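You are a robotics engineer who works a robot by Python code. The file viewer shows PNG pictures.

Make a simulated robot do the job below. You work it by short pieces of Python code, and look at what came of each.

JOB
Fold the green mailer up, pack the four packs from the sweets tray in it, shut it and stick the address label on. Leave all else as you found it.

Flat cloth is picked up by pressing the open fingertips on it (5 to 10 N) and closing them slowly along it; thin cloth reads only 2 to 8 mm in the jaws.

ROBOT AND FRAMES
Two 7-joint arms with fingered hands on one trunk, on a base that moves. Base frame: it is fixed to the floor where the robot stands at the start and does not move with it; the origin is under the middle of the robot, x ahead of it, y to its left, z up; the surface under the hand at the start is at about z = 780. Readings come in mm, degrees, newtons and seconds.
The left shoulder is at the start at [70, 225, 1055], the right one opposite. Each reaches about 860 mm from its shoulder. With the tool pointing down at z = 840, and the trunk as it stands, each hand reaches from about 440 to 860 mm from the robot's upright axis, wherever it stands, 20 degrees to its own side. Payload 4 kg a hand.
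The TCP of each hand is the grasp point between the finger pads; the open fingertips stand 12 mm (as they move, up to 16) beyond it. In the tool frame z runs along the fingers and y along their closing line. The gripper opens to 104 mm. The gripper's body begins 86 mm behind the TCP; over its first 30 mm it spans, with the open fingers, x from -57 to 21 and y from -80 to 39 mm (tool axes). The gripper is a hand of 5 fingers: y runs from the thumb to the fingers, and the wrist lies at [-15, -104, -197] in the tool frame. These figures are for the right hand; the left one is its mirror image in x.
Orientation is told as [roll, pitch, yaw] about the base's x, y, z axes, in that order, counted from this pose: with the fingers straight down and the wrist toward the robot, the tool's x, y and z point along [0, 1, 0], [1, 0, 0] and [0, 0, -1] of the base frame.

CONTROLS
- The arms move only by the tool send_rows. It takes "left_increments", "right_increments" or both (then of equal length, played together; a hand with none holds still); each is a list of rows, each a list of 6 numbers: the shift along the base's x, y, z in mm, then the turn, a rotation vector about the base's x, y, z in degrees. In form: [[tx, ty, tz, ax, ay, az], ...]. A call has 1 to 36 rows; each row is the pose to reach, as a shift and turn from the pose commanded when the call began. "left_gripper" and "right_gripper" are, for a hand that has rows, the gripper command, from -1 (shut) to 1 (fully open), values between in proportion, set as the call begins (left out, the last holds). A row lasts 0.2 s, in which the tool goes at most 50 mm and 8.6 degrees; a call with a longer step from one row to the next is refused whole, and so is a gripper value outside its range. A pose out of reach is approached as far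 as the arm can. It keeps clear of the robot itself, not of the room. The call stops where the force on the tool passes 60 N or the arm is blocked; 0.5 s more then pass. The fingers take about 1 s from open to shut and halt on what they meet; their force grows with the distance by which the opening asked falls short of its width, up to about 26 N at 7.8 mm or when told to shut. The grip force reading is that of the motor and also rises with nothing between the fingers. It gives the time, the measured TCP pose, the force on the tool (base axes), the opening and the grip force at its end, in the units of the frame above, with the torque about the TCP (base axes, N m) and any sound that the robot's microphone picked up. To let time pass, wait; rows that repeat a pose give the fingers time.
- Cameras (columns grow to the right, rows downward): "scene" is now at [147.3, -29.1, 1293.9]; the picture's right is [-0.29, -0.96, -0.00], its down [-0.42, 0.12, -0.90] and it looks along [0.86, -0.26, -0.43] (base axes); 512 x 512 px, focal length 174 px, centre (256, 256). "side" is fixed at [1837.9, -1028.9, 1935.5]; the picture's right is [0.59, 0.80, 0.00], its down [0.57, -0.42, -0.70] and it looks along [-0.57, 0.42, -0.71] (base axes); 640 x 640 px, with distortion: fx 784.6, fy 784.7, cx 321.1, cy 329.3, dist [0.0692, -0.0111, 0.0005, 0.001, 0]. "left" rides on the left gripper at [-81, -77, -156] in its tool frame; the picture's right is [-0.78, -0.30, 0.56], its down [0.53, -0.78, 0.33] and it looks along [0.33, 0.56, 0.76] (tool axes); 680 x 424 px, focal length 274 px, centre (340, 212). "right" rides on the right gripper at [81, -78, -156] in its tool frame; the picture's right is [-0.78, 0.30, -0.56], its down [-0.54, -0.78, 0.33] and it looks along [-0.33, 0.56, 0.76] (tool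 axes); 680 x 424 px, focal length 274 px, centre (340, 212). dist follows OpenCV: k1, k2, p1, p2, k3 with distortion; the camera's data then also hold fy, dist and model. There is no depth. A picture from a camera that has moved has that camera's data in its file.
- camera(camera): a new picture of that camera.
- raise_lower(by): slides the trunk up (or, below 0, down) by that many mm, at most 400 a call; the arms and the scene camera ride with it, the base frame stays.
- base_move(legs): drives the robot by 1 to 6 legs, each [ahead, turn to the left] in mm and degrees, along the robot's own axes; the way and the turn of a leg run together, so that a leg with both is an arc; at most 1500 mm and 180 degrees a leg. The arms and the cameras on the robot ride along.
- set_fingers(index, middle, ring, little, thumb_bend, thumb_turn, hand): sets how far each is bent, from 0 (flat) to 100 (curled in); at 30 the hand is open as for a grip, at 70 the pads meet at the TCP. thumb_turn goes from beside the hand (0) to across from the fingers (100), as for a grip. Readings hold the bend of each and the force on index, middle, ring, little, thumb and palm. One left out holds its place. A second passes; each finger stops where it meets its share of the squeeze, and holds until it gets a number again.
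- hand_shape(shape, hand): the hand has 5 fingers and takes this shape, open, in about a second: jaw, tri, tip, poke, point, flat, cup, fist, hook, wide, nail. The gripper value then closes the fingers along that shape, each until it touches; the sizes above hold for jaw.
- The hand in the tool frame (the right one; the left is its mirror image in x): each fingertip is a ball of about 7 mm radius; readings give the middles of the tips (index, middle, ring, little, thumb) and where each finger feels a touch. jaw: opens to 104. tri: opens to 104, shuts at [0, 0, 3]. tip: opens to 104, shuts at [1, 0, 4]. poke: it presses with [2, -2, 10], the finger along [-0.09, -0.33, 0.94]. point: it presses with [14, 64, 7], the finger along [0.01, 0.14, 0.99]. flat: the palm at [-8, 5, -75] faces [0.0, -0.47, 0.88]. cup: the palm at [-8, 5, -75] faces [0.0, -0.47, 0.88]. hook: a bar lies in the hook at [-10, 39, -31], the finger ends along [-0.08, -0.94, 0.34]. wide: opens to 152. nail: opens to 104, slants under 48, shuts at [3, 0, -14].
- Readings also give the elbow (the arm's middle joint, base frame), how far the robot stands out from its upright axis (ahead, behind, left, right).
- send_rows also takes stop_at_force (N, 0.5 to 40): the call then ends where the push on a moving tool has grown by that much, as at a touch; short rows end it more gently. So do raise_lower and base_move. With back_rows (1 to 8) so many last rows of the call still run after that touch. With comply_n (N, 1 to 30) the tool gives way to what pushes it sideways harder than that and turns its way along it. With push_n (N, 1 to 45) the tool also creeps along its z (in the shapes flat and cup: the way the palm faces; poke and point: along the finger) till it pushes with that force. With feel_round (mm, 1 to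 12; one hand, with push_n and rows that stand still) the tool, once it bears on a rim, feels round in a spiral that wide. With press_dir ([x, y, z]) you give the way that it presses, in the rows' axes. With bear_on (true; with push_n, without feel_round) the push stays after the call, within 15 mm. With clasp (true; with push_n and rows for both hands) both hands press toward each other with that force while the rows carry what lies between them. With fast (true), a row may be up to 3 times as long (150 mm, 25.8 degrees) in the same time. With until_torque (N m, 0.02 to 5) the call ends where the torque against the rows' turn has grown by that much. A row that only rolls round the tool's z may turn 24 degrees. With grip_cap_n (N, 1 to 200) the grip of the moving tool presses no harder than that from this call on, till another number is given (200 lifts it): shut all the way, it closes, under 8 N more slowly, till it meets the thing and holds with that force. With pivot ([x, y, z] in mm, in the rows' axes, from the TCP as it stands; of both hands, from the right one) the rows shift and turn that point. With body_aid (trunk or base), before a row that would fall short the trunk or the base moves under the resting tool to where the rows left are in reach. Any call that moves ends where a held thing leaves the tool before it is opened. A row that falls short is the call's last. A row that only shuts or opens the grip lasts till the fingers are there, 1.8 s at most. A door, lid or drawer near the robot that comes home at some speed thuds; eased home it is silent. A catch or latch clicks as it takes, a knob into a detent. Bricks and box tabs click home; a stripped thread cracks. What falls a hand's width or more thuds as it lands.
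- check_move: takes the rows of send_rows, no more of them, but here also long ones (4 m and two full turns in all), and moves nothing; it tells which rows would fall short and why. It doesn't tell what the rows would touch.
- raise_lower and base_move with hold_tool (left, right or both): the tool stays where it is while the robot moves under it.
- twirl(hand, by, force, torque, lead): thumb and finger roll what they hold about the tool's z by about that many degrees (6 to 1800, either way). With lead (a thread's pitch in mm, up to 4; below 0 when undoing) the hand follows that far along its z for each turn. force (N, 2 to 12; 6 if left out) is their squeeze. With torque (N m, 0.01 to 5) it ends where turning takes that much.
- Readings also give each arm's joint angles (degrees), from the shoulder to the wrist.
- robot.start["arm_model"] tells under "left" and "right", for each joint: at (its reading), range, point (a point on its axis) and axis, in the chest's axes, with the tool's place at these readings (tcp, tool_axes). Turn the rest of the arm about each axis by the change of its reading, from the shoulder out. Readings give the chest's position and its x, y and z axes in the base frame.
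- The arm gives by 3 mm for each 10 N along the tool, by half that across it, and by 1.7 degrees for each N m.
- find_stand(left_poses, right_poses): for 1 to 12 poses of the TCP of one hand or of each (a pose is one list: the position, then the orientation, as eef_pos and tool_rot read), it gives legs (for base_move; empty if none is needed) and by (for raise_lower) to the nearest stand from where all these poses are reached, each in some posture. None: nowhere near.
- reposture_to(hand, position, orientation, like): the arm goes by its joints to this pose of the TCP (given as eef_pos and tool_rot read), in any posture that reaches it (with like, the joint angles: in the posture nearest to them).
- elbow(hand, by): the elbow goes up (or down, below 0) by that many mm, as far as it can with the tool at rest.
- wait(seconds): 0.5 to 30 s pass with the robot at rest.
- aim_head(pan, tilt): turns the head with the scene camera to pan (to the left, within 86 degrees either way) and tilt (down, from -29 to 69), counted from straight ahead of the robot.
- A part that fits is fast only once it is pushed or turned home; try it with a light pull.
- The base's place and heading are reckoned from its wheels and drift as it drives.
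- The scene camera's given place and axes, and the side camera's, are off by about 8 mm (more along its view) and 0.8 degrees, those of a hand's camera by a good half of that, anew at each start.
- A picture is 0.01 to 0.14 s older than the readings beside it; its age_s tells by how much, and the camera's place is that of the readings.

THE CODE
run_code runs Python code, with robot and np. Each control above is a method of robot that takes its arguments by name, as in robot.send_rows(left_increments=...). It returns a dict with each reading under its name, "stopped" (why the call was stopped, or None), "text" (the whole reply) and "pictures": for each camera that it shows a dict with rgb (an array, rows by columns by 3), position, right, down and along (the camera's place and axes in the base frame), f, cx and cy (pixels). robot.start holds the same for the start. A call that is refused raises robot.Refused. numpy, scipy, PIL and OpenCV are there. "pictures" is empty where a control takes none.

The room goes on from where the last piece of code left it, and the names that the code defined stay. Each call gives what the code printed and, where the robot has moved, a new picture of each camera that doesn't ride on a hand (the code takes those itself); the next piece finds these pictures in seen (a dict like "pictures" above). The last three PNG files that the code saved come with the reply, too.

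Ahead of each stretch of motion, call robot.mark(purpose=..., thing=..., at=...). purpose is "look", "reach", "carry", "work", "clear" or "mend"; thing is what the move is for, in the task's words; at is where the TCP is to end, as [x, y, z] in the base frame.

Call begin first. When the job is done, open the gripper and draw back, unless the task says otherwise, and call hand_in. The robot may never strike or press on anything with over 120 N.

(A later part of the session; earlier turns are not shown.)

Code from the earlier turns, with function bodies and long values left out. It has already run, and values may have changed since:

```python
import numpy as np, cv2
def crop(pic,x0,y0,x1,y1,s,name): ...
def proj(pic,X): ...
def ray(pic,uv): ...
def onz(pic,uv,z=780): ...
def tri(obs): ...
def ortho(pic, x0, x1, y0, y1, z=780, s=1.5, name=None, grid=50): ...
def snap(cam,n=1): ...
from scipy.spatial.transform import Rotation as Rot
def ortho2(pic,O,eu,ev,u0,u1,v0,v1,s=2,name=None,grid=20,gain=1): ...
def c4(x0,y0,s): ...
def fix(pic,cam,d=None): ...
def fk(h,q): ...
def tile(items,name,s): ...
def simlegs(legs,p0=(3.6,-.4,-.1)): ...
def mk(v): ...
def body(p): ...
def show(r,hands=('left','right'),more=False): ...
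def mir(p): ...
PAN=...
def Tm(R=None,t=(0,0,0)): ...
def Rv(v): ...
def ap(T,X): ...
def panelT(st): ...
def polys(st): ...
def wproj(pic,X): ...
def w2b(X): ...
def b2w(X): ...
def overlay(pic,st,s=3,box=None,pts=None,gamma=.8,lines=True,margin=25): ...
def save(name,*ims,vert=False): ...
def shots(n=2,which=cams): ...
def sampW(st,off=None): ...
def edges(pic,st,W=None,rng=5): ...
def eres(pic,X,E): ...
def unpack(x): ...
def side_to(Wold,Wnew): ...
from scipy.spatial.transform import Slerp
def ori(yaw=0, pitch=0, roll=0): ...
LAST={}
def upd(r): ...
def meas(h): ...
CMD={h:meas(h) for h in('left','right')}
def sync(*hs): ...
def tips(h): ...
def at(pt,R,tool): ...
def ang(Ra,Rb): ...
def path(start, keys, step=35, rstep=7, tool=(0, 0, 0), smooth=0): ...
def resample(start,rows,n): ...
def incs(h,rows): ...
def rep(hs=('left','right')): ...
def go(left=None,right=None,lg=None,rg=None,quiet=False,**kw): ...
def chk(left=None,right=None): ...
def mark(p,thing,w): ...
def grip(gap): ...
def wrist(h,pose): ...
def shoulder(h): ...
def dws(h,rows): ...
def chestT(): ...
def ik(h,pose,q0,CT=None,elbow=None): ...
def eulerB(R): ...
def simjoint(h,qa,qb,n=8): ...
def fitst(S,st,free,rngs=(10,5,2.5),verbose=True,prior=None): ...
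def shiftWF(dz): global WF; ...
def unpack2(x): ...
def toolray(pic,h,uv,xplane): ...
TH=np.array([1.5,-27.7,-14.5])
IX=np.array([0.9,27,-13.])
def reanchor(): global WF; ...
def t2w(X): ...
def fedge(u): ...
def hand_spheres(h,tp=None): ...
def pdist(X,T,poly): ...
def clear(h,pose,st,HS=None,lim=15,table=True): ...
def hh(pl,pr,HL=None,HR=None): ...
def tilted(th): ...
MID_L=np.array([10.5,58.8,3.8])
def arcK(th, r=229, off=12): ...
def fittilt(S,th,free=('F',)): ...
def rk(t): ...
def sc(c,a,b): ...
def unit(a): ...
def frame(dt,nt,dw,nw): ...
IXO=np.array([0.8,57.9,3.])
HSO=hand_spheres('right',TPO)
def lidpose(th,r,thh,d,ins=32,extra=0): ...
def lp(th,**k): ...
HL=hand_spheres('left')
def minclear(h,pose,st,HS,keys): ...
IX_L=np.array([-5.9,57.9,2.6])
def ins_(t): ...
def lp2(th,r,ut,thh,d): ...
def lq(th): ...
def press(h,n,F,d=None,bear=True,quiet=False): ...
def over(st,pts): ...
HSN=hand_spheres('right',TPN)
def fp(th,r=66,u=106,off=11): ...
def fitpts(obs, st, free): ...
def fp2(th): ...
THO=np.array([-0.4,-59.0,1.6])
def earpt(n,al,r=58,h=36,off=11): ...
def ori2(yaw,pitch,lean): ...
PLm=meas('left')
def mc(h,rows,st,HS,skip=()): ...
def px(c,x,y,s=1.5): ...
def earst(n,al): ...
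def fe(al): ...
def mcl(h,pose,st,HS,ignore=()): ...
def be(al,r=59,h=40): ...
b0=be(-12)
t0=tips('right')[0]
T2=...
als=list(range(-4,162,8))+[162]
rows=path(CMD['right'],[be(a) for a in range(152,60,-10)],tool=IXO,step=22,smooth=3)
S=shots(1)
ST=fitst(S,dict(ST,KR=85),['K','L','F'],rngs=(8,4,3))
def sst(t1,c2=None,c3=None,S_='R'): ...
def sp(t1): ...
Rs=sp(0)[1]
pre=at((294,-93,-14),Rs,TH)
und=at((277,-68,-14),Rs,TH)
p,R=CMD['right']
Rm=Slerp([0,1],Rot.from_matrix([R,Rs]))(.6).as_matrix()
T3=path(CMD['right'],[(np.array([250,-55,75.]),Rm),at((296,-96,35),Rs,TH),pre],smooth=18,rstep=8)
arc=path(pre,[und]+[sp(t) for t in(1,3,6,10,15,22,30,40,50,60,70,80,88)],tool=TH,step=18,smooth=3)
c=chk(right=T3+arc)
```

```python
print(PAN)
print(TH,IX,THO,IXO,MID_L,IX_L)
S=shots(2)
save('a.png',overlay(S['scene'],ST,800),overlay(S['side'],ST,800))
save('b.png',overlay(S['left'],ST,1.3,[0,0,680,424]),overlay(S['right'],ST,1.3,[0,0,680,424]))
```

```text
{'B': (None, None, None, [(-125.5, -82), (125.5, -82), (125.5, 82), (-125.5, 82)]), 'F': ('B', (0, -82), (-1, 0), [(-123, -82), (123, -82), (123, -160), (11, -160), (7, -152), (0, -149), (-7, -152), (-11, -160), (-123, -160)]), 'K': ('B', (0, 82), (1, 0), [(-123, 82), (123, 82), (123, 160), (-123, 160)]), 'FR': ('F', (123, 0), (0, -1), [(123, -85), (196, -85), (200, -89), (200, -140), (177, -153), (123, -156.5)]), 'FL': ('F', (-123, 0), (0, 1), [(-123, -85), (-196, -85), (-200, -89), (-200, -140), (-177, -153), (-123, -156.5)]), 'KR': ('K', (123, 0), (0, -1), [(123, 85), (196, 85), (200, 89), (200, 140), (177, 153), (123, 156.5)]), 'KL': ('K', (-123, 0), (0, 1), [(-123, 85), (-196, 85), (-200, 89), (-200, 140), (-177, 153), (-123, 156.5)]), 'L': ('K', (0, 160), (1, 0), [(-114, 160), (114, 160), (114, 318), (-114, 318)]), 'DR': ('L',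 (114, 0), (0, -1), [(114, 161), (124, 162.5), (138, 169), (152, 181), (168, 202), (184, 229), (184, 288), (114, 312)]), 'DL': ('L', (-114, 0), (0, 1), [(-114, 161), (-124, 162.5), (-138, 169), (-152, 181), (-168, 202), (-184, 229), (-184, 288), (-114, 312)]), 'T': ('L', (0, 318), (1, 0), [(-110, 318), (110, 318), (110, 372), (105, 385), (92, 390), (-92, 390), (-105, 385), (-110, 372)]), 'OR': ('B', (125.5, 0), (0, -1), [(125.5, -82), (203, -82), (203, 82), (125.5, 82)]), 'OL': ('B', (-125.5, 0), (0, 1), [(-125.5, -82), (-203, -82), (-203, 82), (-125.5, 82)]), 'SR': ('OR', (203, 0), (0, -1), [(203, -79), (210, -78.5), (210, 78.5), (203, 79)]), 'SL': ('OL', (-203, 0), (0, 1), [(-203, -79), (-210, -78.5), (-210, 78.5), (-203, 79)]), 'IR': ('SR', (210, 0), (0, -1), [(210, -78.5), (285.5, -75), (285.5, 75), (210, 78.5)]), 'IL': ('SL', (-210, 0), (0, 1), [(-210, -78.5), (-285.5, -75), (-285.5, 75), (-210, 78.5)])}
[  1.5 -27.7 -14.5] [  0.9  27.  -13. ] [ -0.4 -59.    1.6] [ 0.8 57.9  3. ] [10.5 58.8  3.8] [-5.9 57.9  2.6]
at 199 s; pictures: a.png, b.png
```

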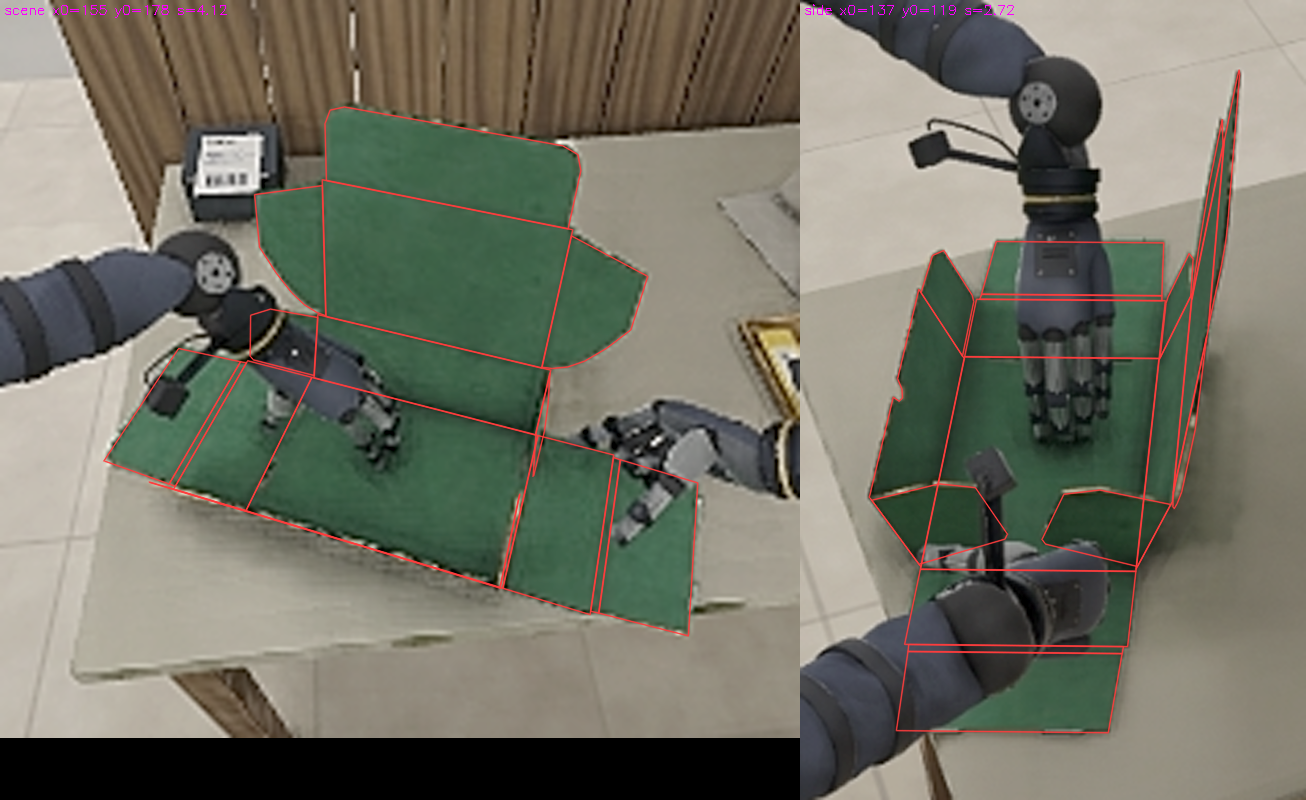

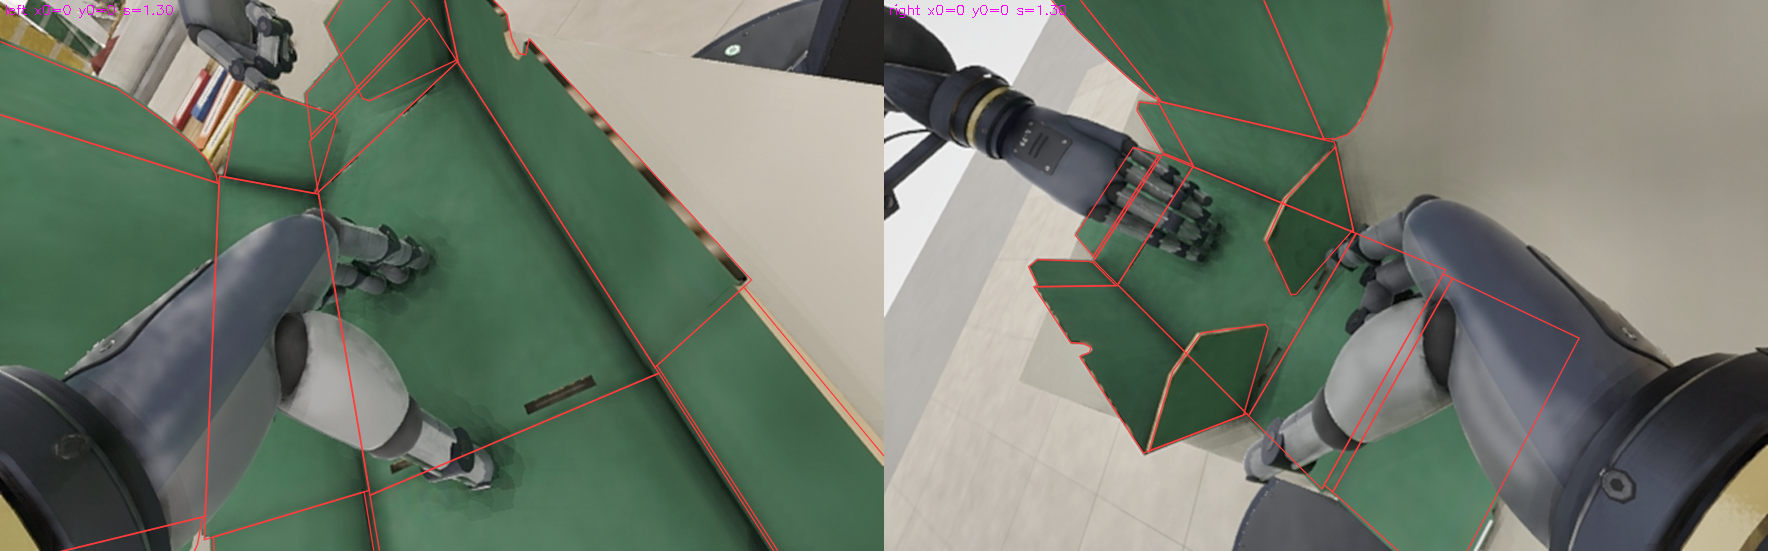

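```python
rep()
def showrows(h,rows,tool):
    for p,R in rows: print(p.round(0),(p+R@np.array(tool)).round(0),'z',R[:,2].round(2),'y',R[:,1].round(2),dws(h,[(p,R)]))
print('T3');showrows('right',T3,TH)
print('arc');showrows('right',arc,TH)
print(over(ST,[(285.5,-75),(285.5,-40),(203,-82)]))
print(LAST['text'])
```

```text
t 191.3 stopped: None
  ! left_touch: [-, [7.0, 61.7, 12.6], -, -, -]
  ! right joints allow a turn about the tool's z of: [170.0, -160.0]
  left tcp [-73.4   2.9  17.3] err [7.9 1.9 6.4] 2.8 F [ 2.6  0.  19.5] gap 96.9 fing [0.0, 19.8, 0.1, 0.0, 0.0, 0.0] q [62, 33, -86, 77, 103, -58, -73]
  right tcp [185.2   3.3  76.1] err [ 0.1  0.8 -0.2] 0.3 F [ 0.6 -0.   0.5] gap 95.2 fing [0.1, 0.0, 0.0, 0.0, 0.0, 0.1] q [23, 60, -52, 104, 103, -32, 29]
T3
[196.  -7.  76.] [216. -26.  92.] z [-0.69 -0.45 -0.57] y [-0.38  0.89 -0.24] [399]
[207. -17.  76.] [226. -37.  91.] z [-0.66 -0.37 -0.66] y [-0.37  0.92 -0.15] [375]
[218. -27.  76.] [236. -49.  89.] z [-0.62 -0.29 -0.73] y [-0.37  0.93 -0.05] [351]
[229. -36.  75.] [247. -60.  87.] z [-0.58 -0.19 -0.8 ] y [-0.37  0.93  0.05] [330]
[240. -46.  75.] [257. -71.  84.] z [-0.53 -0.09 -0.84] y [-0.38  0.91  0.14] [311]
[250. -54.  73.] [267. -80.  80.] z [-0.48  0.01 -0.88] y [-0.39  0.89  0.23] [298]
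[258. -59.  65.] [275. -85.  69.] z [-0.44  0.12 -0.89] y [-0.41  0.85  0.32] [295]
[266. -63.  55.] [282. -89.  57.] z [-0.39  0.23 -0.89] y [-0.43  0.81  0.4 ] [299]
[273. -66.  45.] [290. -93.  45.] z [-0.34  0.34 -0.87] y [-0.46  0.75  0.48] [307]
[279. -69.  23.] [295. -95.  20.] z [-0.3   0.43 -0.85] y [-0.49  0.7   0.53] [332]
[277. -67. -12.] [294. -93. -14.] z [-0.3   0.43 -0.85] y [-0.49  0.69  0.53] [364]
arc
[268. -52. -12.] [284. -79. -14.] z [-0.3   0.43 -0.85] y [-0.49  0.69  0.53] [368]
[260. -42.  -6.] [277. -68.  -8.] z [-0.3   0.43 -0.85] y [-0.49  0.69  0.53] [366]
[260. -41.  11.] [277. -67.   9.] z [-0.31  0.41 -0.86] y [-0.51  0.69  0.52] [350]
[257. -38.  27.] [275. -64.  25.] z [-0.31  0.4  -0.87] y [-0.53  0.68  0.5 ] [336]
[252. -33.  42.] [271. -58.  41.] z [-0.31  0.38 -0.87] y [-0.55  0.68  0.49] [324]
[245. -34.  57.] [265. -58.  57.] z [-0.3   0.34 -0.89] y [-0.59  0.67  0.45] [309]
[236. -34.  71.] [257. -58.  73.] z [-0.29  0.3  -0.91] y [-0.62  0.66  0.42] [296]
[226. -35.  84.] [247. -58.  87.] z [-0.27  0.27 -0.92] y [-0.66  0.65  0.38] [285]
[215. -36.  97.] [237. -58. 101.] z [-0.25  0.23 -0.94] y [-0.69  0.64  0.35] [276]
[202. -37. 108.] [224. -58. 113.] z [-0.23  0.2  -0.95] y [-0.72  0.62  0.31] [271]
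[188. -38. 117.] [211. -58. 123.] z [-0.21  0.17 -0.96] y [-0.75  0.6   0.27] [268]
[173. -39. 125.] [196. -58. 133.] z [-0.19  0.14 -0.97] y [-0.78  0.58  0.23] [269]
[157. -40. 131.] [181. -58. 140.] z [-0.16  0.11 -0.98] y [-0.81  0.56  0.2 ] [273]
[140. -41. 135.] [164. -58. 145.] z [-0.13  0.09 -0.99] y [-0.83  0.53  0.16] [281]
[123. -42. 138.] [148. -58. 149.] z [-0.1   0.06 -0.99] y [-0.85  0.51  0.12] [291]
[106. -43. 138.] [131. -58. 150.] z [-0.07  0.04 -1.  ] y [-0.88  0.48  0.08] [304]
[((285.5, -75), 20, -513), ((285.5, -40), -12, -527), ((203, -82), -6, -434)]
clock: 191.3
left_eef_pos: [630.7, -424.1, 797.6]
left_tool_rot: [1.0, 2.4, -36.2]
left_contact_force: [2.1, -1.6, 19.5]
left_still pressing with: 20
left_torque: [-0.63, -1.06, -0.01]
left_finger_gap: 96.9
left_grasp_force: 0.1
left_shape: jaw
left_bend: [31.0, 30.0, 30.0, 30.0, 34.0, 97.0]
left_finger forces: [0.0, 19.8, 0.1, 0.0, 0.0, 0.0]
left_fingertips: [[-5.5, 58.5, 3.0], [11.1, 59.6, 4.3], [28.0, 60.0, 0.1], [43.2, 57.9, -19.3], [-0.2, -58.9, 2.3]]
left_touch: [-, [7.0, 61.7, 12.6], -, -, -]
left_joint angles: [61.6, 33.1, -85.7, 77.1, 103.1, -58.4, -73.0]
left_elbow: [293.3, -484.6, 1091.0]
right_eef_pos: [835.3, -582.3, 856.4]
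right_tool_rot: [59.9, 19.3, 76.8]
right_contact_force: [0.5, -0.4, 0.5]
right_torque: [-0.02, 0.01, 0.01]
right_finger_gap: 95.2
right_grasp_force: 0.0
right_shape: nail
right_bend: [32.0, 93.0, 95.0, 96.0, 33.0, 97.0]
right_finger forces: [0.1, 0.0, 0.0, 0.0, 0.0, 0.1]
right_fingertips: [[0.2, 54.9, 3.3], [-9.5, -3.6, -46.7], [-24.4, -6.3, -55.3], [-36.9, -7.7, -60.4], [0.0, -59.8, 1.0]]
right_joint angles: [22.7, 60.5, -52.4, 104.2, 103.4, -31.7, 28.7]
right_elbow: [1058.4, -978.0, 1068.0]
right joints allow a turn about the tool's z of: [170.0, -160.0]
trunk travel left (down, up): [-720.0, 220.0]
robot x, y, heading: [536.5, -935.0, 68.4]
stands out: [596.0, 270.0, 459.0, 583.0]
chest position: [535.5, -933.0, 1225.2]
chest axes: [[0.369, 0.9294, 0.0019], [-0.9294, 0.369, 0.0006], [-0.0002, -0.002, 1.0]]
head pan, tilt: [-0.1, 49.9]
at 199 s; pictures: none, as the robot has not moved
```

```python
mark('reach','mailer right side wall',T3[-1][0])
go(right=T3,rg=grip(40))
print(tips('right').round(0))
S=shots(1,('right','side'))
save('a.png',overlay(S['right'],ST,1.3,[0,0,680,424]),overlay(S['side'],ST,600))
```

```text
t 202.0 stopped: None
  ! left_touch: [-, [7.1, 62.0, 10.4], -, -, -]
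  ! right joints allow a turn about the tool's z of: [60.0, -270.0]
  right tcp [278.2 -65.5 -11.2] err [0.9 1.1 0.4] 0.2 F [ 0.9  0.5 -0.9] gap 40.8 fing [0.1, 0.0, 0.0, 0.1, 0.0, 0.0] q [-42, 32, -8, 118, -47, -3, 67]
[[268. -53.  15.]
 [302. -83.  26.]
 [318. -80.  32.]
 [331. -78.  37.]
 [295. -92. -14.]]
at 203 s; pictures: scene, side, a.png
```

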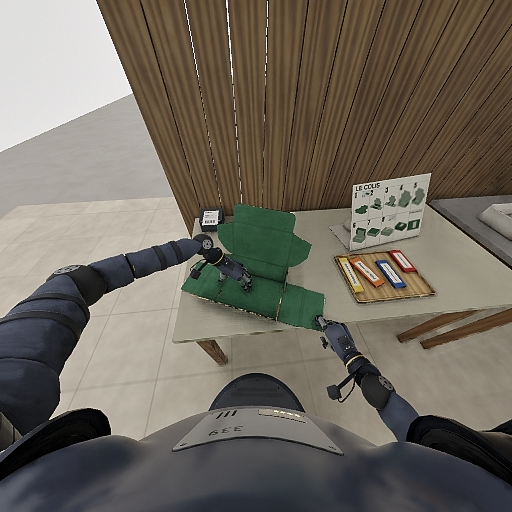

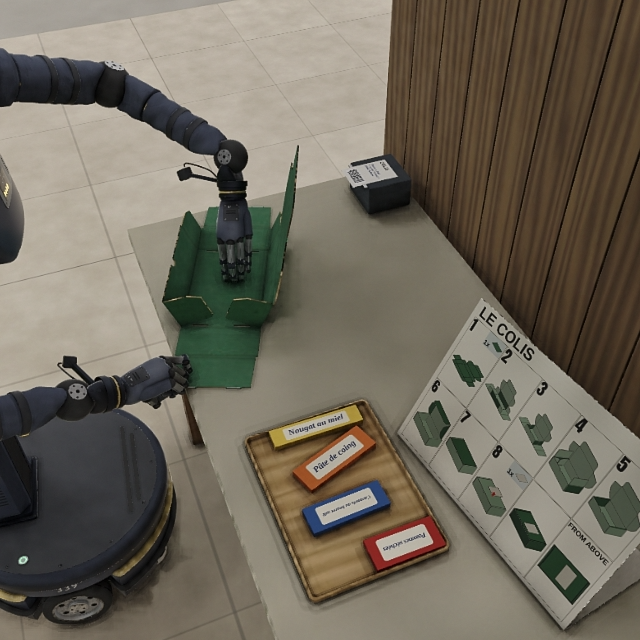

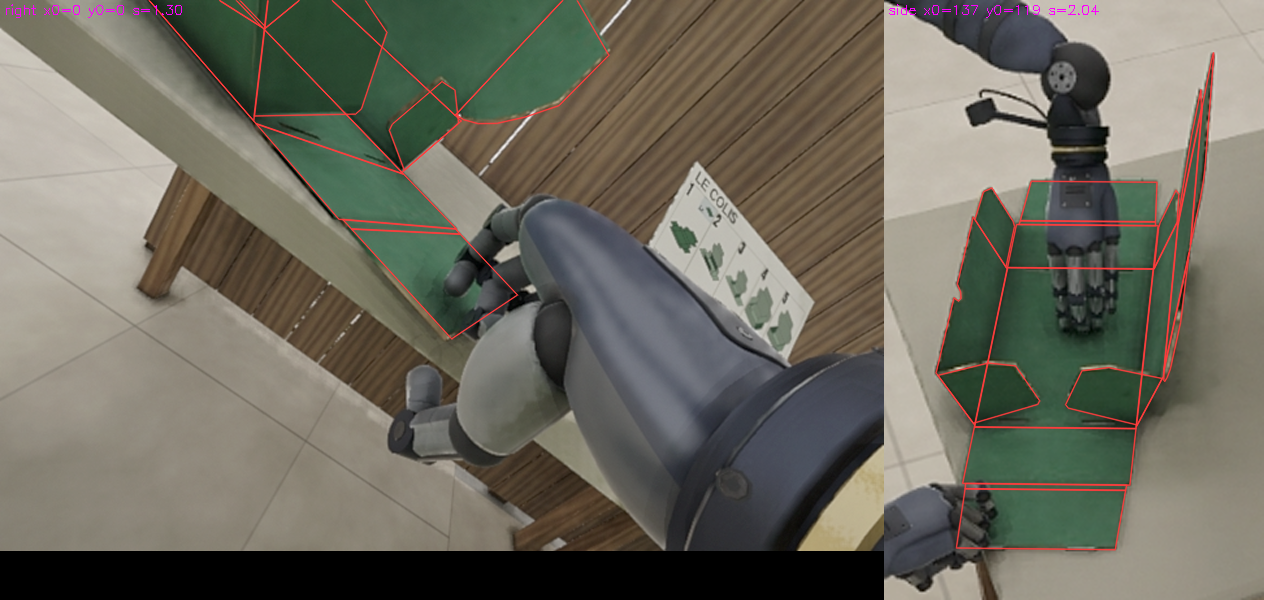

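```python
us=np.arange(120,420,15.)
E_=np.c_[us,fedge(us),np.zeros(len(us))]
save('a.png',overlay(S['right'],ST,3,[150,100,520,380],pts=np.vstack([E_,tips('right'),[arc[1][0]+arc[1][1]@TH]])))
```

```text
at 203 s; pictures: a.png
```

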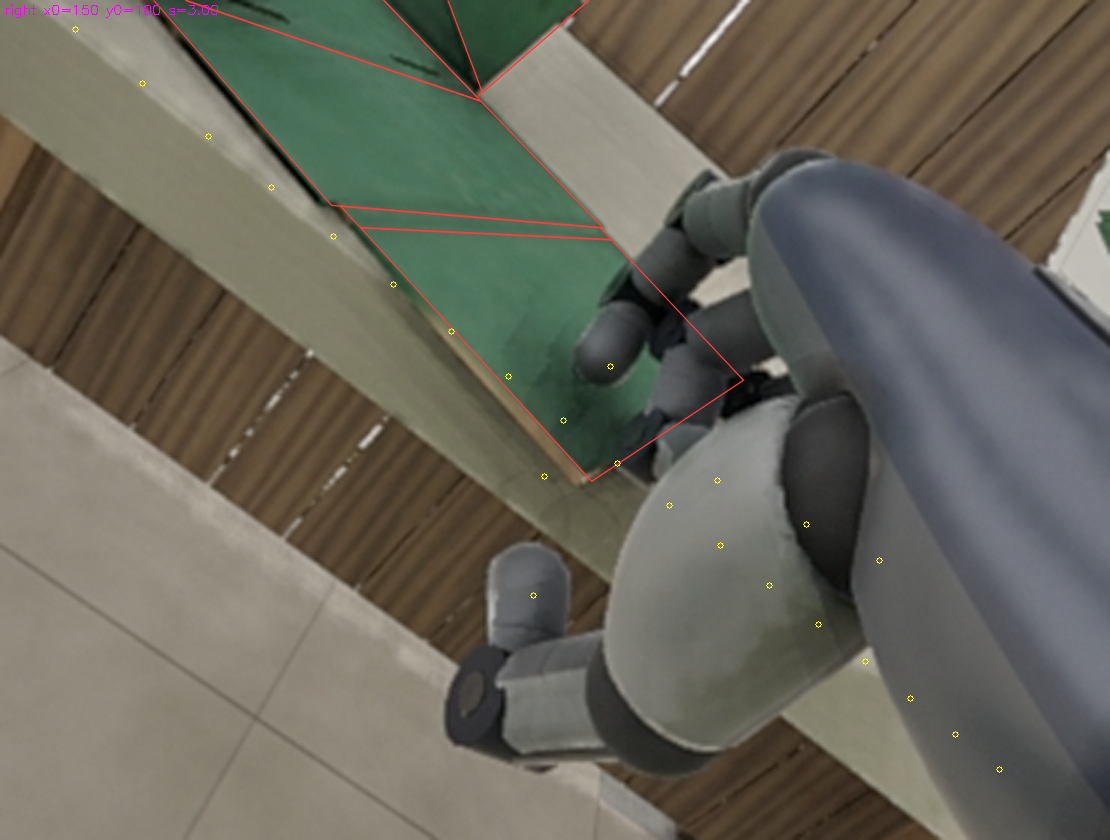

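```python
arc2=[(p+np.array([0,-2.,0])*(i<3),R) for i,(p,R) in enumerate(arc)]
mark('work','mailer right side wall',arc2[-1][0])
go(right=arc2)
print(tips('right').round(0))
S=shots(1)
st=sst(88)
save('a.png',overlay(S['scene'],st,800),overlay(S['side'],st,800))
save('b.png',overlay(S['left'],st,1.3,[0,0,680,424]),overlay(S['right'],st,1.3,[0,0,680,424]))
```

```text
t 206.9 stopped: None
  ! left_touch: [-, [6.8, 62.3, 12.3], -, -, -]
  ! right_touch: [-, -, -, -, [9.7, -23.5, -8.7]]
  ! right joints allow a turn about the tool's z of: [60.0, -220.0]
  right tcp [106.6 -43.4 138. ] err [ 0.6 -0.5 -0.3] 0.2 F [0.4 1.2 0.8] gap 40.8 fing [0.0, 0.0, 0.0, 0.0, 0.7, 0.0] q [37, 43, -58, 131, 38, -69, 28]
[[ 83. -32. 154.]
 [118. -38. 184.]
 [128. -27. 193.]
 [136. -18. 199.]
 [130. -61. 151.]]
at 208 s; pictures: scene, side, a.png, b.png
```

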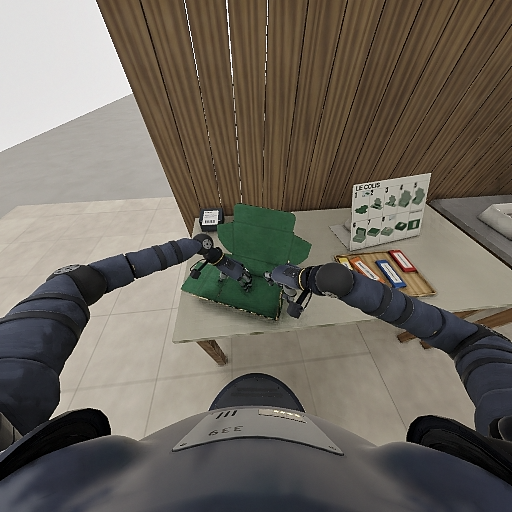

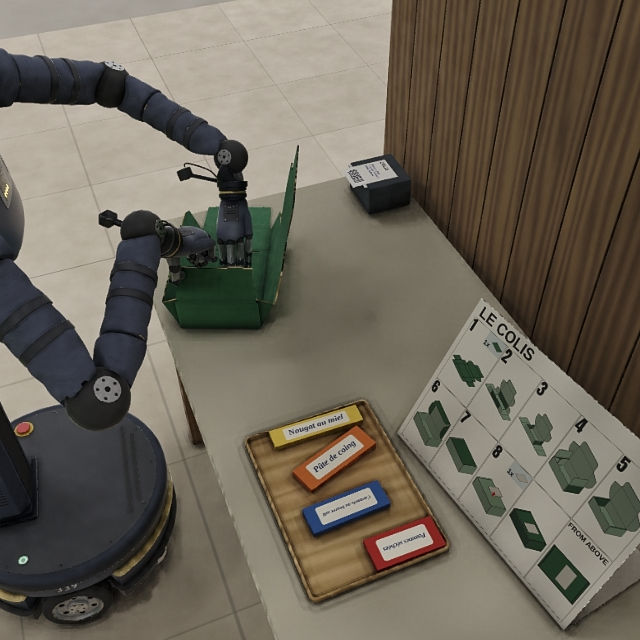

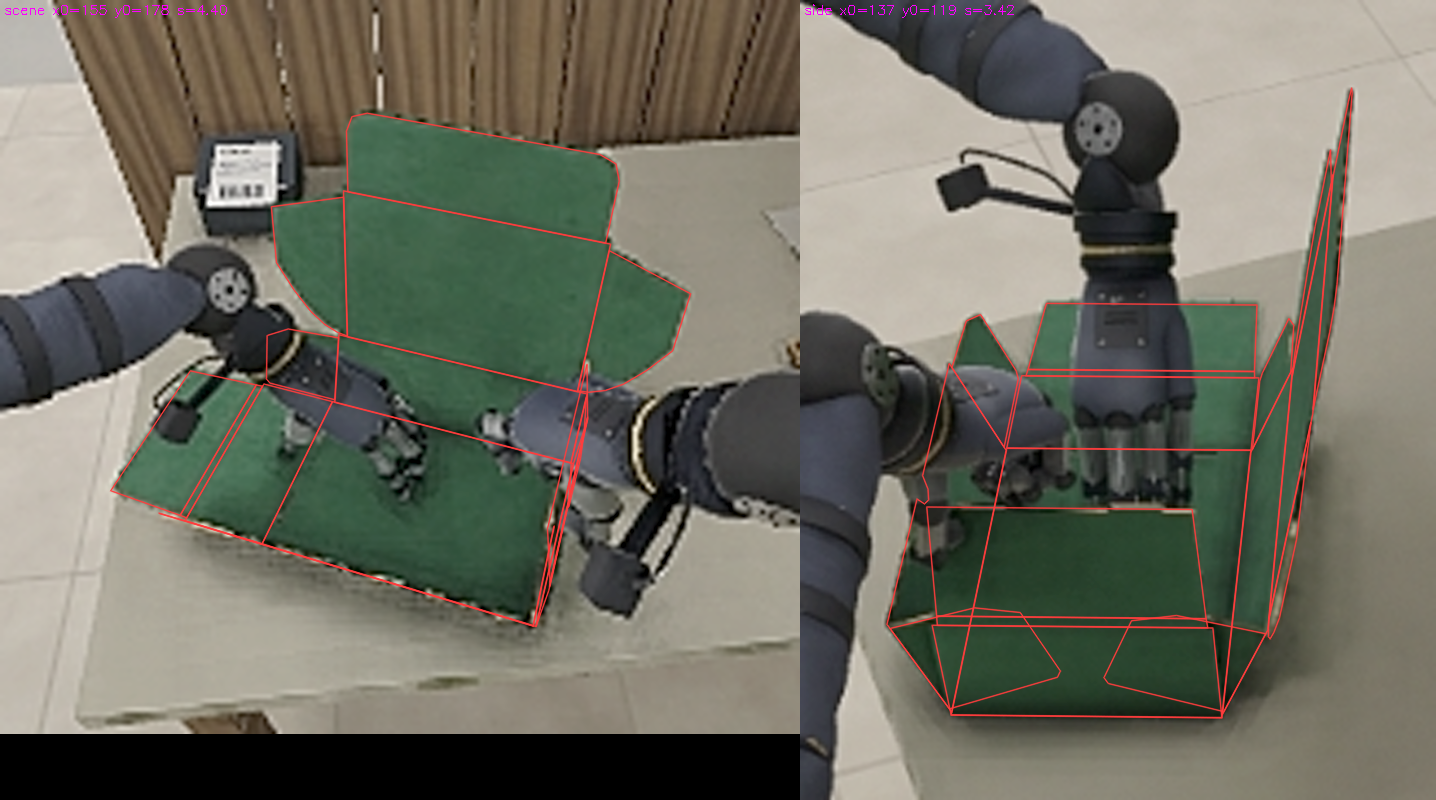

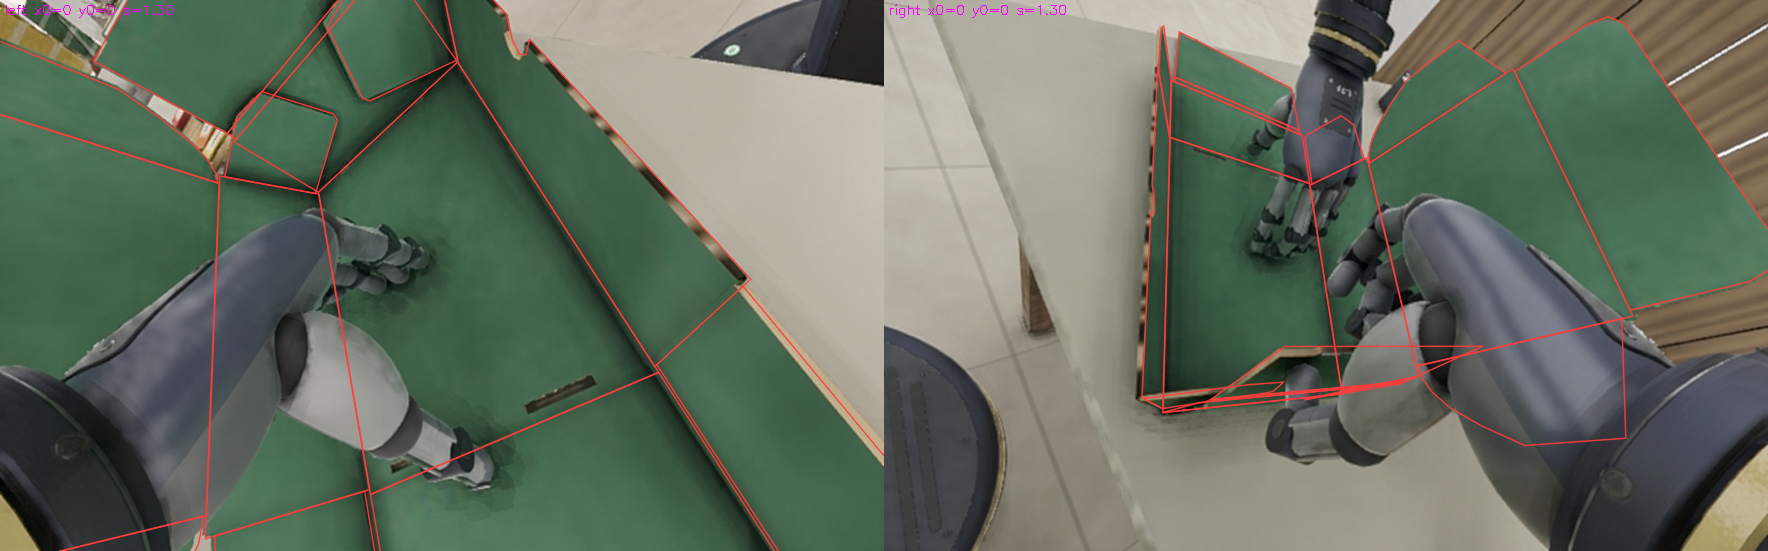

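```python
import matplotlib
print('mpl ok')
```

```text
Traceback (most recent call last):
  File "code74", line 2, in <module>
    import matplotlib
ModuleNotFoundError: No module named 'matplotlib'
at 208 s; pictures: none, as the robot has not moved
```

```python
def jawtips(gap,h='right'):
    o=np.array([[6,59,3],[-11,59,4],[-28,60,0],[-43,57,-19],[0,-60,2]],float);c=np.array([[6,7,4],[-11,7,4],[-27,8,0],[-42,10,-12],[0,-8,3]],float)
    f=gap/104;t=c+(o-c)*f;t[:,2]+=4*4*f*(1-f)
    if h=='left':t[:,0]*=-1
    return t
def HJ(gap,h='right'): return hand_spheres(h,jawtips(gap,h))
def sideplot(items,ax=(0,2),rng=(-60,400,-20,260),s=2.,st_pan=('B','OR','SR','IR','FR','KR')):
    W_,H_=int((rng[1]-rng[0])*s),int((rng[3]-rng[2])*s);im=np.full((H_,W_,3),255,np.uint8)
    q=lambda p:(int((p[ax[0]]-rng[0])*s),int((rng[3]-p[ax[1]])*s))
    for x in range(-400,800,50):
        cv2.line(im,(int((x-rng[0])*s),0),(int((x-rng[0])*s),H_),(230,230,230));cv2.putText(im,str(x),(int((x-rng[0])*s),H_-3),0,.35,(0,0,0))
        cv2.line(im,(0,int((rng[3]-x)*s)),(W_,int((rng[3]-x)*s)),(230,230,230));cv2.putText(im,str(x),(0,int((rng[3]-x)*s)),0,.35,(0,0,0))
    cols=[(200,0,0),(0,140,0),(0,0,220),(200,120,0),(150,0,180),(0,150,170),(90,90,90)]
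    for i,(hands,st) in enumerate(items):
        c=cols[i%len(cols)]
        for pose,HS in hands:
            for x,r in zip(pose[0]+HS[1]@pose[1].T,HS[2]):cv2.circle(im,q(x),int(r*s),c,1,cv2.LINE_AA)
        if st is not None:
            for k,v in polys(st).items():
                if st_pan is None or k in st_pan:cv2.polylines(im,[np.array([q(p) for p in v])],True,c,2,cv2.LINE_AA)
    return im
def rollst(x,S_='R'):
    t1=min(x,89);ph=10+max(0,x-89);return sst(t1,ph/2,ph/2,S_)
def pushsim(h,rows,HS,x0=42,S_='R'):
    x=x0;out=[];prev=rows[0]
    for row in rows:
        for pose in resample(prev,[row],6):
            X=pose[0]+HS[1]@pose[1].T
            while x<262:
                d=pdist(X,panelT(rollst(x,S_))['I'+S_],PAN['I'+S_][3])-HS[2]
                if d.min()>0:break
                x+=.5
        i=d.argmin();loc=ap(np.linalg.inv(panelT(rollst(x,S_))['I'+S_]),X[i]);out.append((x,str(HS[0][i]),round(float(d[i]),1),loc.round(0).tolist()));prev=row
    return out
H60=HJ(60);FT60=jawtips(60)[1];print(jawtips(60))
def rp(u,w,pitch,v=3): return at([u,v,w],ori(90,pitch),FT60)
keysA=[rp(215,100,18),rp(175,120,14),rp(135,130,10),rp(100,128,6),rp(75,110,2),rp(64,85,0),rp(64,55,0)]
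startA=rp(255,105,20)
A_=path(startA,keysA,step=20,tool=FT60,smooth=10)
o=pushsim('right',A_,H60)
for r_,x in zip(A_,o):print((r_[0]+r_[1]@FT60).round(0),x,hh(meas('left'),r_,HL,H60),dws('right',[r_]))
save('a.png',sideplot([([(A_[i],H60)],rollst(o[i][0])) for i in (0,4,8,len(A_)-1)]+[([(meas('left'),HL)],None)],s=2.6))
print(t2w([[365,-65,0],[365,215,0]]))
```

```text
[[  6.          37.           7.32840237]
 [-11.          37.           7.90532544]
 [-27.57692308  38.           3.90532544]
 [-42.57692308  37.11538462 -12.13313609]
 [  0.         -38.           6.32840237]]
[236.   3. 103.] (49.0, 'ring', 1.2, [292.0, 21.0, -11.0]) (233, 'ring', 'ring') [394]
[217.   3. 101.] (56.0, 'ring', 0.4, [290.0, 21.0, -11.0]) (213, 'ring', 'ring') [389]
[199.   3. 108.] (63.5, 'ring', 0.8, [286.0, 21.0, -12.0]) (198, 'ring', 'ring') [381]
[183.   3. 116.] (70.5, 'ring', 1.1, [287.0, 21.0, -13.0]) (184, 'ring', 'ring') [373]
[165.   3. 122.] (78.0, 'ring', 1.1, [270.0, 20.0, -12.0]) (170, 'ring', 'ring') [368]
[147.   3. 127.] (85.5, 'ring', 1.1, [271.0, 20.0, -12.0]) (155, 'ring', 'ring') [365]
[128.   3. 130.] (97.0, 'ring', 0.4, [273.0, 20.0, -11.0]) (140, 'ring', 'ring') [365]
[109.   3. 128.] (114.5, 'middle_tip', 0.4, [253.0, 3.0, -10.0]) (123, 'ring', 'ring_tip') [368]
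[ 91.   3. 122.] (135.0, 'middle_tip', 0.1, [257.0, 3.0, -10.0]) (104, 'palm', 'ring') [375]
[ 77.   3. 110.] (154.5, 'middle_tip', 0.4, [261.0, 3.0, -10.0]) (84, 'ring', 'ring') [384]
[68.  3. 93.] (173.0, 'middle_tip', 0.4, [264.0, 3.0, -10.0]) (67, 'ring', 'ring') [394]
[64.  3. 74.] (190.5, 'middle_tip', 0.3, [267.0, 3.0, -10.0]) (54, 'ring', 'ring') [403]
[64.  3. 55.] (206.0, 'middle_tip', 0.1, [273.0, 3.0, -10.0]) (48, 'ring', 'ring') [411]
[[377.42521992  65.93571712   1.5       ]
 [299.54010295 334.88535656   1.5       ]]
at 208 s; pictures: a.png
```

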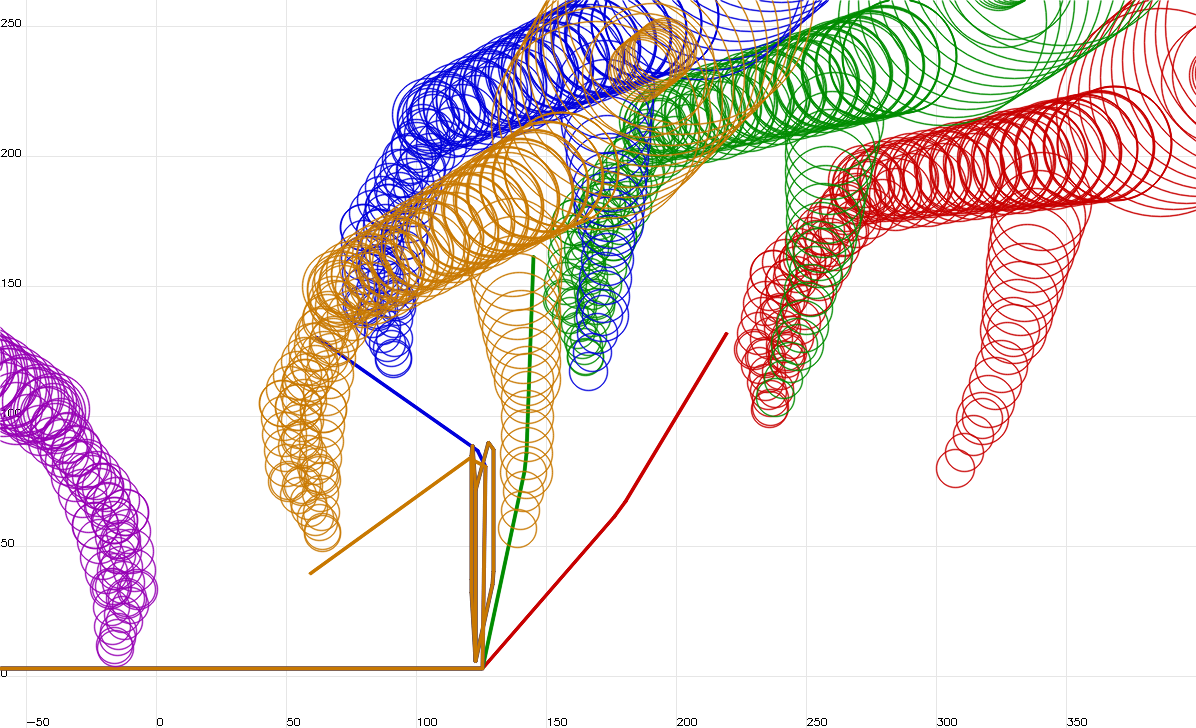

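```python
def sp2(t1):
    st=sst(t1);pt=ap(panelT(st)['IR'],[np.interp(t1,[35,88],[278,272]),np.interp(t1,[35,88],[-40,-58]),-11.5])
    return at(pt,ori(np.interp(t1,[35,88],[85,61.4]),np.interp(t1,[35,88],[20,4.6])),TH)
back=[sp2(t) for t in (78,68,58,48,38)]
for t,q in zip((78,68,58,48,38),back):print(t,(q[0]+q[1]@TH).round(0),clear('right',q,sst(t),HSN))
H104=HJ(104)
openp=(np.array([312,-8,112.]),ori(90,20))
Bk=path(CMD['right'],back+[openp],step=35,smooth=8)
for q in Bk:print(q[0].round(0),[mcl('right',q,sst(t),HSN) for t in(38,45)],dws('right',[q]))
print([mcl('right',openp,sst(t),H104) for t in(35,40,45)],(openp[0]+jawtips(104)@openp[1].T).round(0))
chk(right=Bk+A_)
```

```text
78 [156. -55. 148.] {('thumb_tip', 'IR'): 1, ('ring', 'IR'): 2, ('ring_tip', 'IR'): 3, ('middle', 'IR'): 6, ('middle_tip', 'IR'): 7, ('little', 'IR'): 9, ('little_tip', 'IR'): 13}
68 [181. -51. 142.] {('thumb_tip', 'IR'): 1, ('ring', 'IR'): 2, ('ring_tip', 'IR'): 3, ('middle', 'IR'): 9, ('middle_tip', 'IR'): 10, ('little', 'IR'): 10, ('little_tip', 'IR'): 12}
58 [205. -48. 131.] {('thumb_tip', 'IR'): 1, ('ring', 'IR'): 4, ('ring_tip', 'IR'): 5, ('little', 'IR'): 10, ('little_tip', 'IR'): 11, ('middle_tip', 'IR'): 12, ('middle', 'IR'): 12}
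48 [227. -44. 117.] {('thumb_tip', 'IR'): 1, ('ring', 'IR'): 6, ('ring_tip', 'IR'): 7, ('little', 'IR'): 11, ('little_tip', 'IR'): 12, ('middle_tip', 'IR'): 14, ('middle', 'IR'): 14}
38 [246. -41.  98.] {('thumb_tip', 'IR'): 1, ('ring', 'IR'): 9, ('ring_tip', 'IR'): 10, ('little', 'IR'): 12, ('little_tip', 'IR'): 13}
[136. -41. 136.] [(59.5, 'index_tip', 'FR'), (41.6, 'thumb', 'IR')] [296]
[165. -39. 128.] [(30.4, 'thumb', 'IR'), (11.9, 'thumb', 'IR')] [302]
[192. -37. 113.] [(5.2, 'thumb_tip', 'IR'), (-9.1, 'thumb_tip', 'IR')] [321]
[217. -35.  95.] [(1.7, 'thumb_tip', 'IR'), (-4.7, 'ring', 'IR')] [350]
[249. -26. 100.] [(9.8, 'index_tip', 'IR'), (-7.8, 'index_tip', 'IR')] [364]
[280. -17. 106.] [(14.7, 'index_tip', 'IR'), (14.0, 'index', 'IR')] [380]
[312.  -8. 112.] [(40.6, 'index', 'IR'), (43.0, 'index', 'IR')] [399]
[(16.5, 'middle_tip', 'IR'), (12.4, 'middle_tip', 'IR'), (17.7, 'middle_tip', 'IR')] [[256. -14. 129.]
 [255.   3. 128.]
 [256.  20. 133.]
 [265.  35. 149.]
 [368.  -8.  90.]]
check: every row is in reach
right fingertips at the last pose, as now bent (base frame): [[740.0, -523.0, 857.0], [771.0, -535.0, 890.0], [783.0, -524.0, 898.0], [791.0, -516.0, 905.0], [783.0, -559.0, 859.0]]
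at 210 s; pictures: scene, side
```

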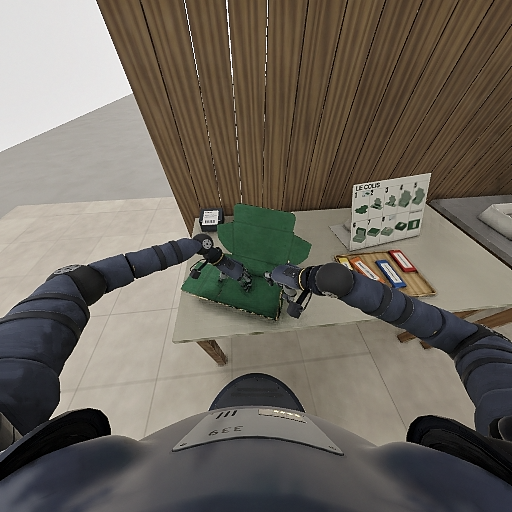

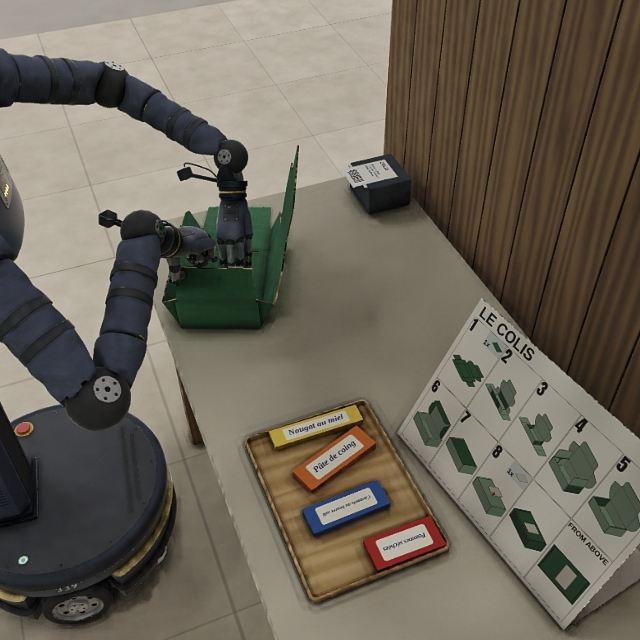

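```python
openp=(np.array([316,-8,116.]),ori(90,20))
Bk=path(CMD['right'],[sp2(t) for t in (78,68,58,48,42)]+[(np.array([255,-26,116.]),ori(87,20)),openp],step=33,smooth=6)
print([mcl('right',q,sst(45),HSN)[0] for q in Bk])
mark('reach','mailer right inner wall',openp[0])
go(right=Bk)
upd(robot.hand_shape(shape='jaw',hand='right'));rep()
S=shots(1)
st=fitst({c:S[c] for c in('scene','side','right')},sst(42),['OR','IR'])
save('a.png',overlay(S['scene'],st,800),overlay(S['side'],st,800))
save('b.png',overlay(S['left'],st,1.3,[0,0,680,424]),overlay(S['right'],st,1.3,[0,0,680,424]))
```

```text
[40.5, 10.2, -8.6, 1.9, 4.3, 24.9, 48.5]
t 212.8 stopped: None
  ! left_touch: [-, [7.2, 61.9, 10.9], -, -, -]
  ! right joints allow a turn about the tool's z of: [30.0, -150.0]
  right tcp [314.8  -6.1 115.6] err [-1.2  1.9 -0.4] 0.3 F [ 0.3 -0.3  0.2] gap 41.1 fing [0.0, 0.1, 0.1, 0.1, 0.0, 0.1] q [17, 83, -46, 110, 139, -41, -89]
t 213.8 stopped: None
  ! left_touch: [-, [7.8, 61.9, 10.7], -, -, -]
  left tcp [-75.    2.4  15.8] err [6.3 1.4 4.9] 2.8 F [ 2.4 -0.8 19.1] gap 96.6 fing [0.0, 19.5, 0.0, 0.0, 0.0, 0.0] q [62, 33, -86, 77, 103, -59, -73]
  right tcp [314.   -6.1 116. ] err [-2.   1.9 -0. ] 0.3 F [-0.1 -0.1 -1. ] gap 99.0 fing [0.0, 0.1, 0.1, 0.1, 0.1, 0.0] q [17, 83, -46, 110, 138, -41, -89]
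{'scene': 73, 'side': 96, 'right': 81} med 0.41 {'OR': (45.8, 1.6), 'IR': (-4.5, 4.1)}
at 215 s; pictures: scene, side, a.png, b.png
```

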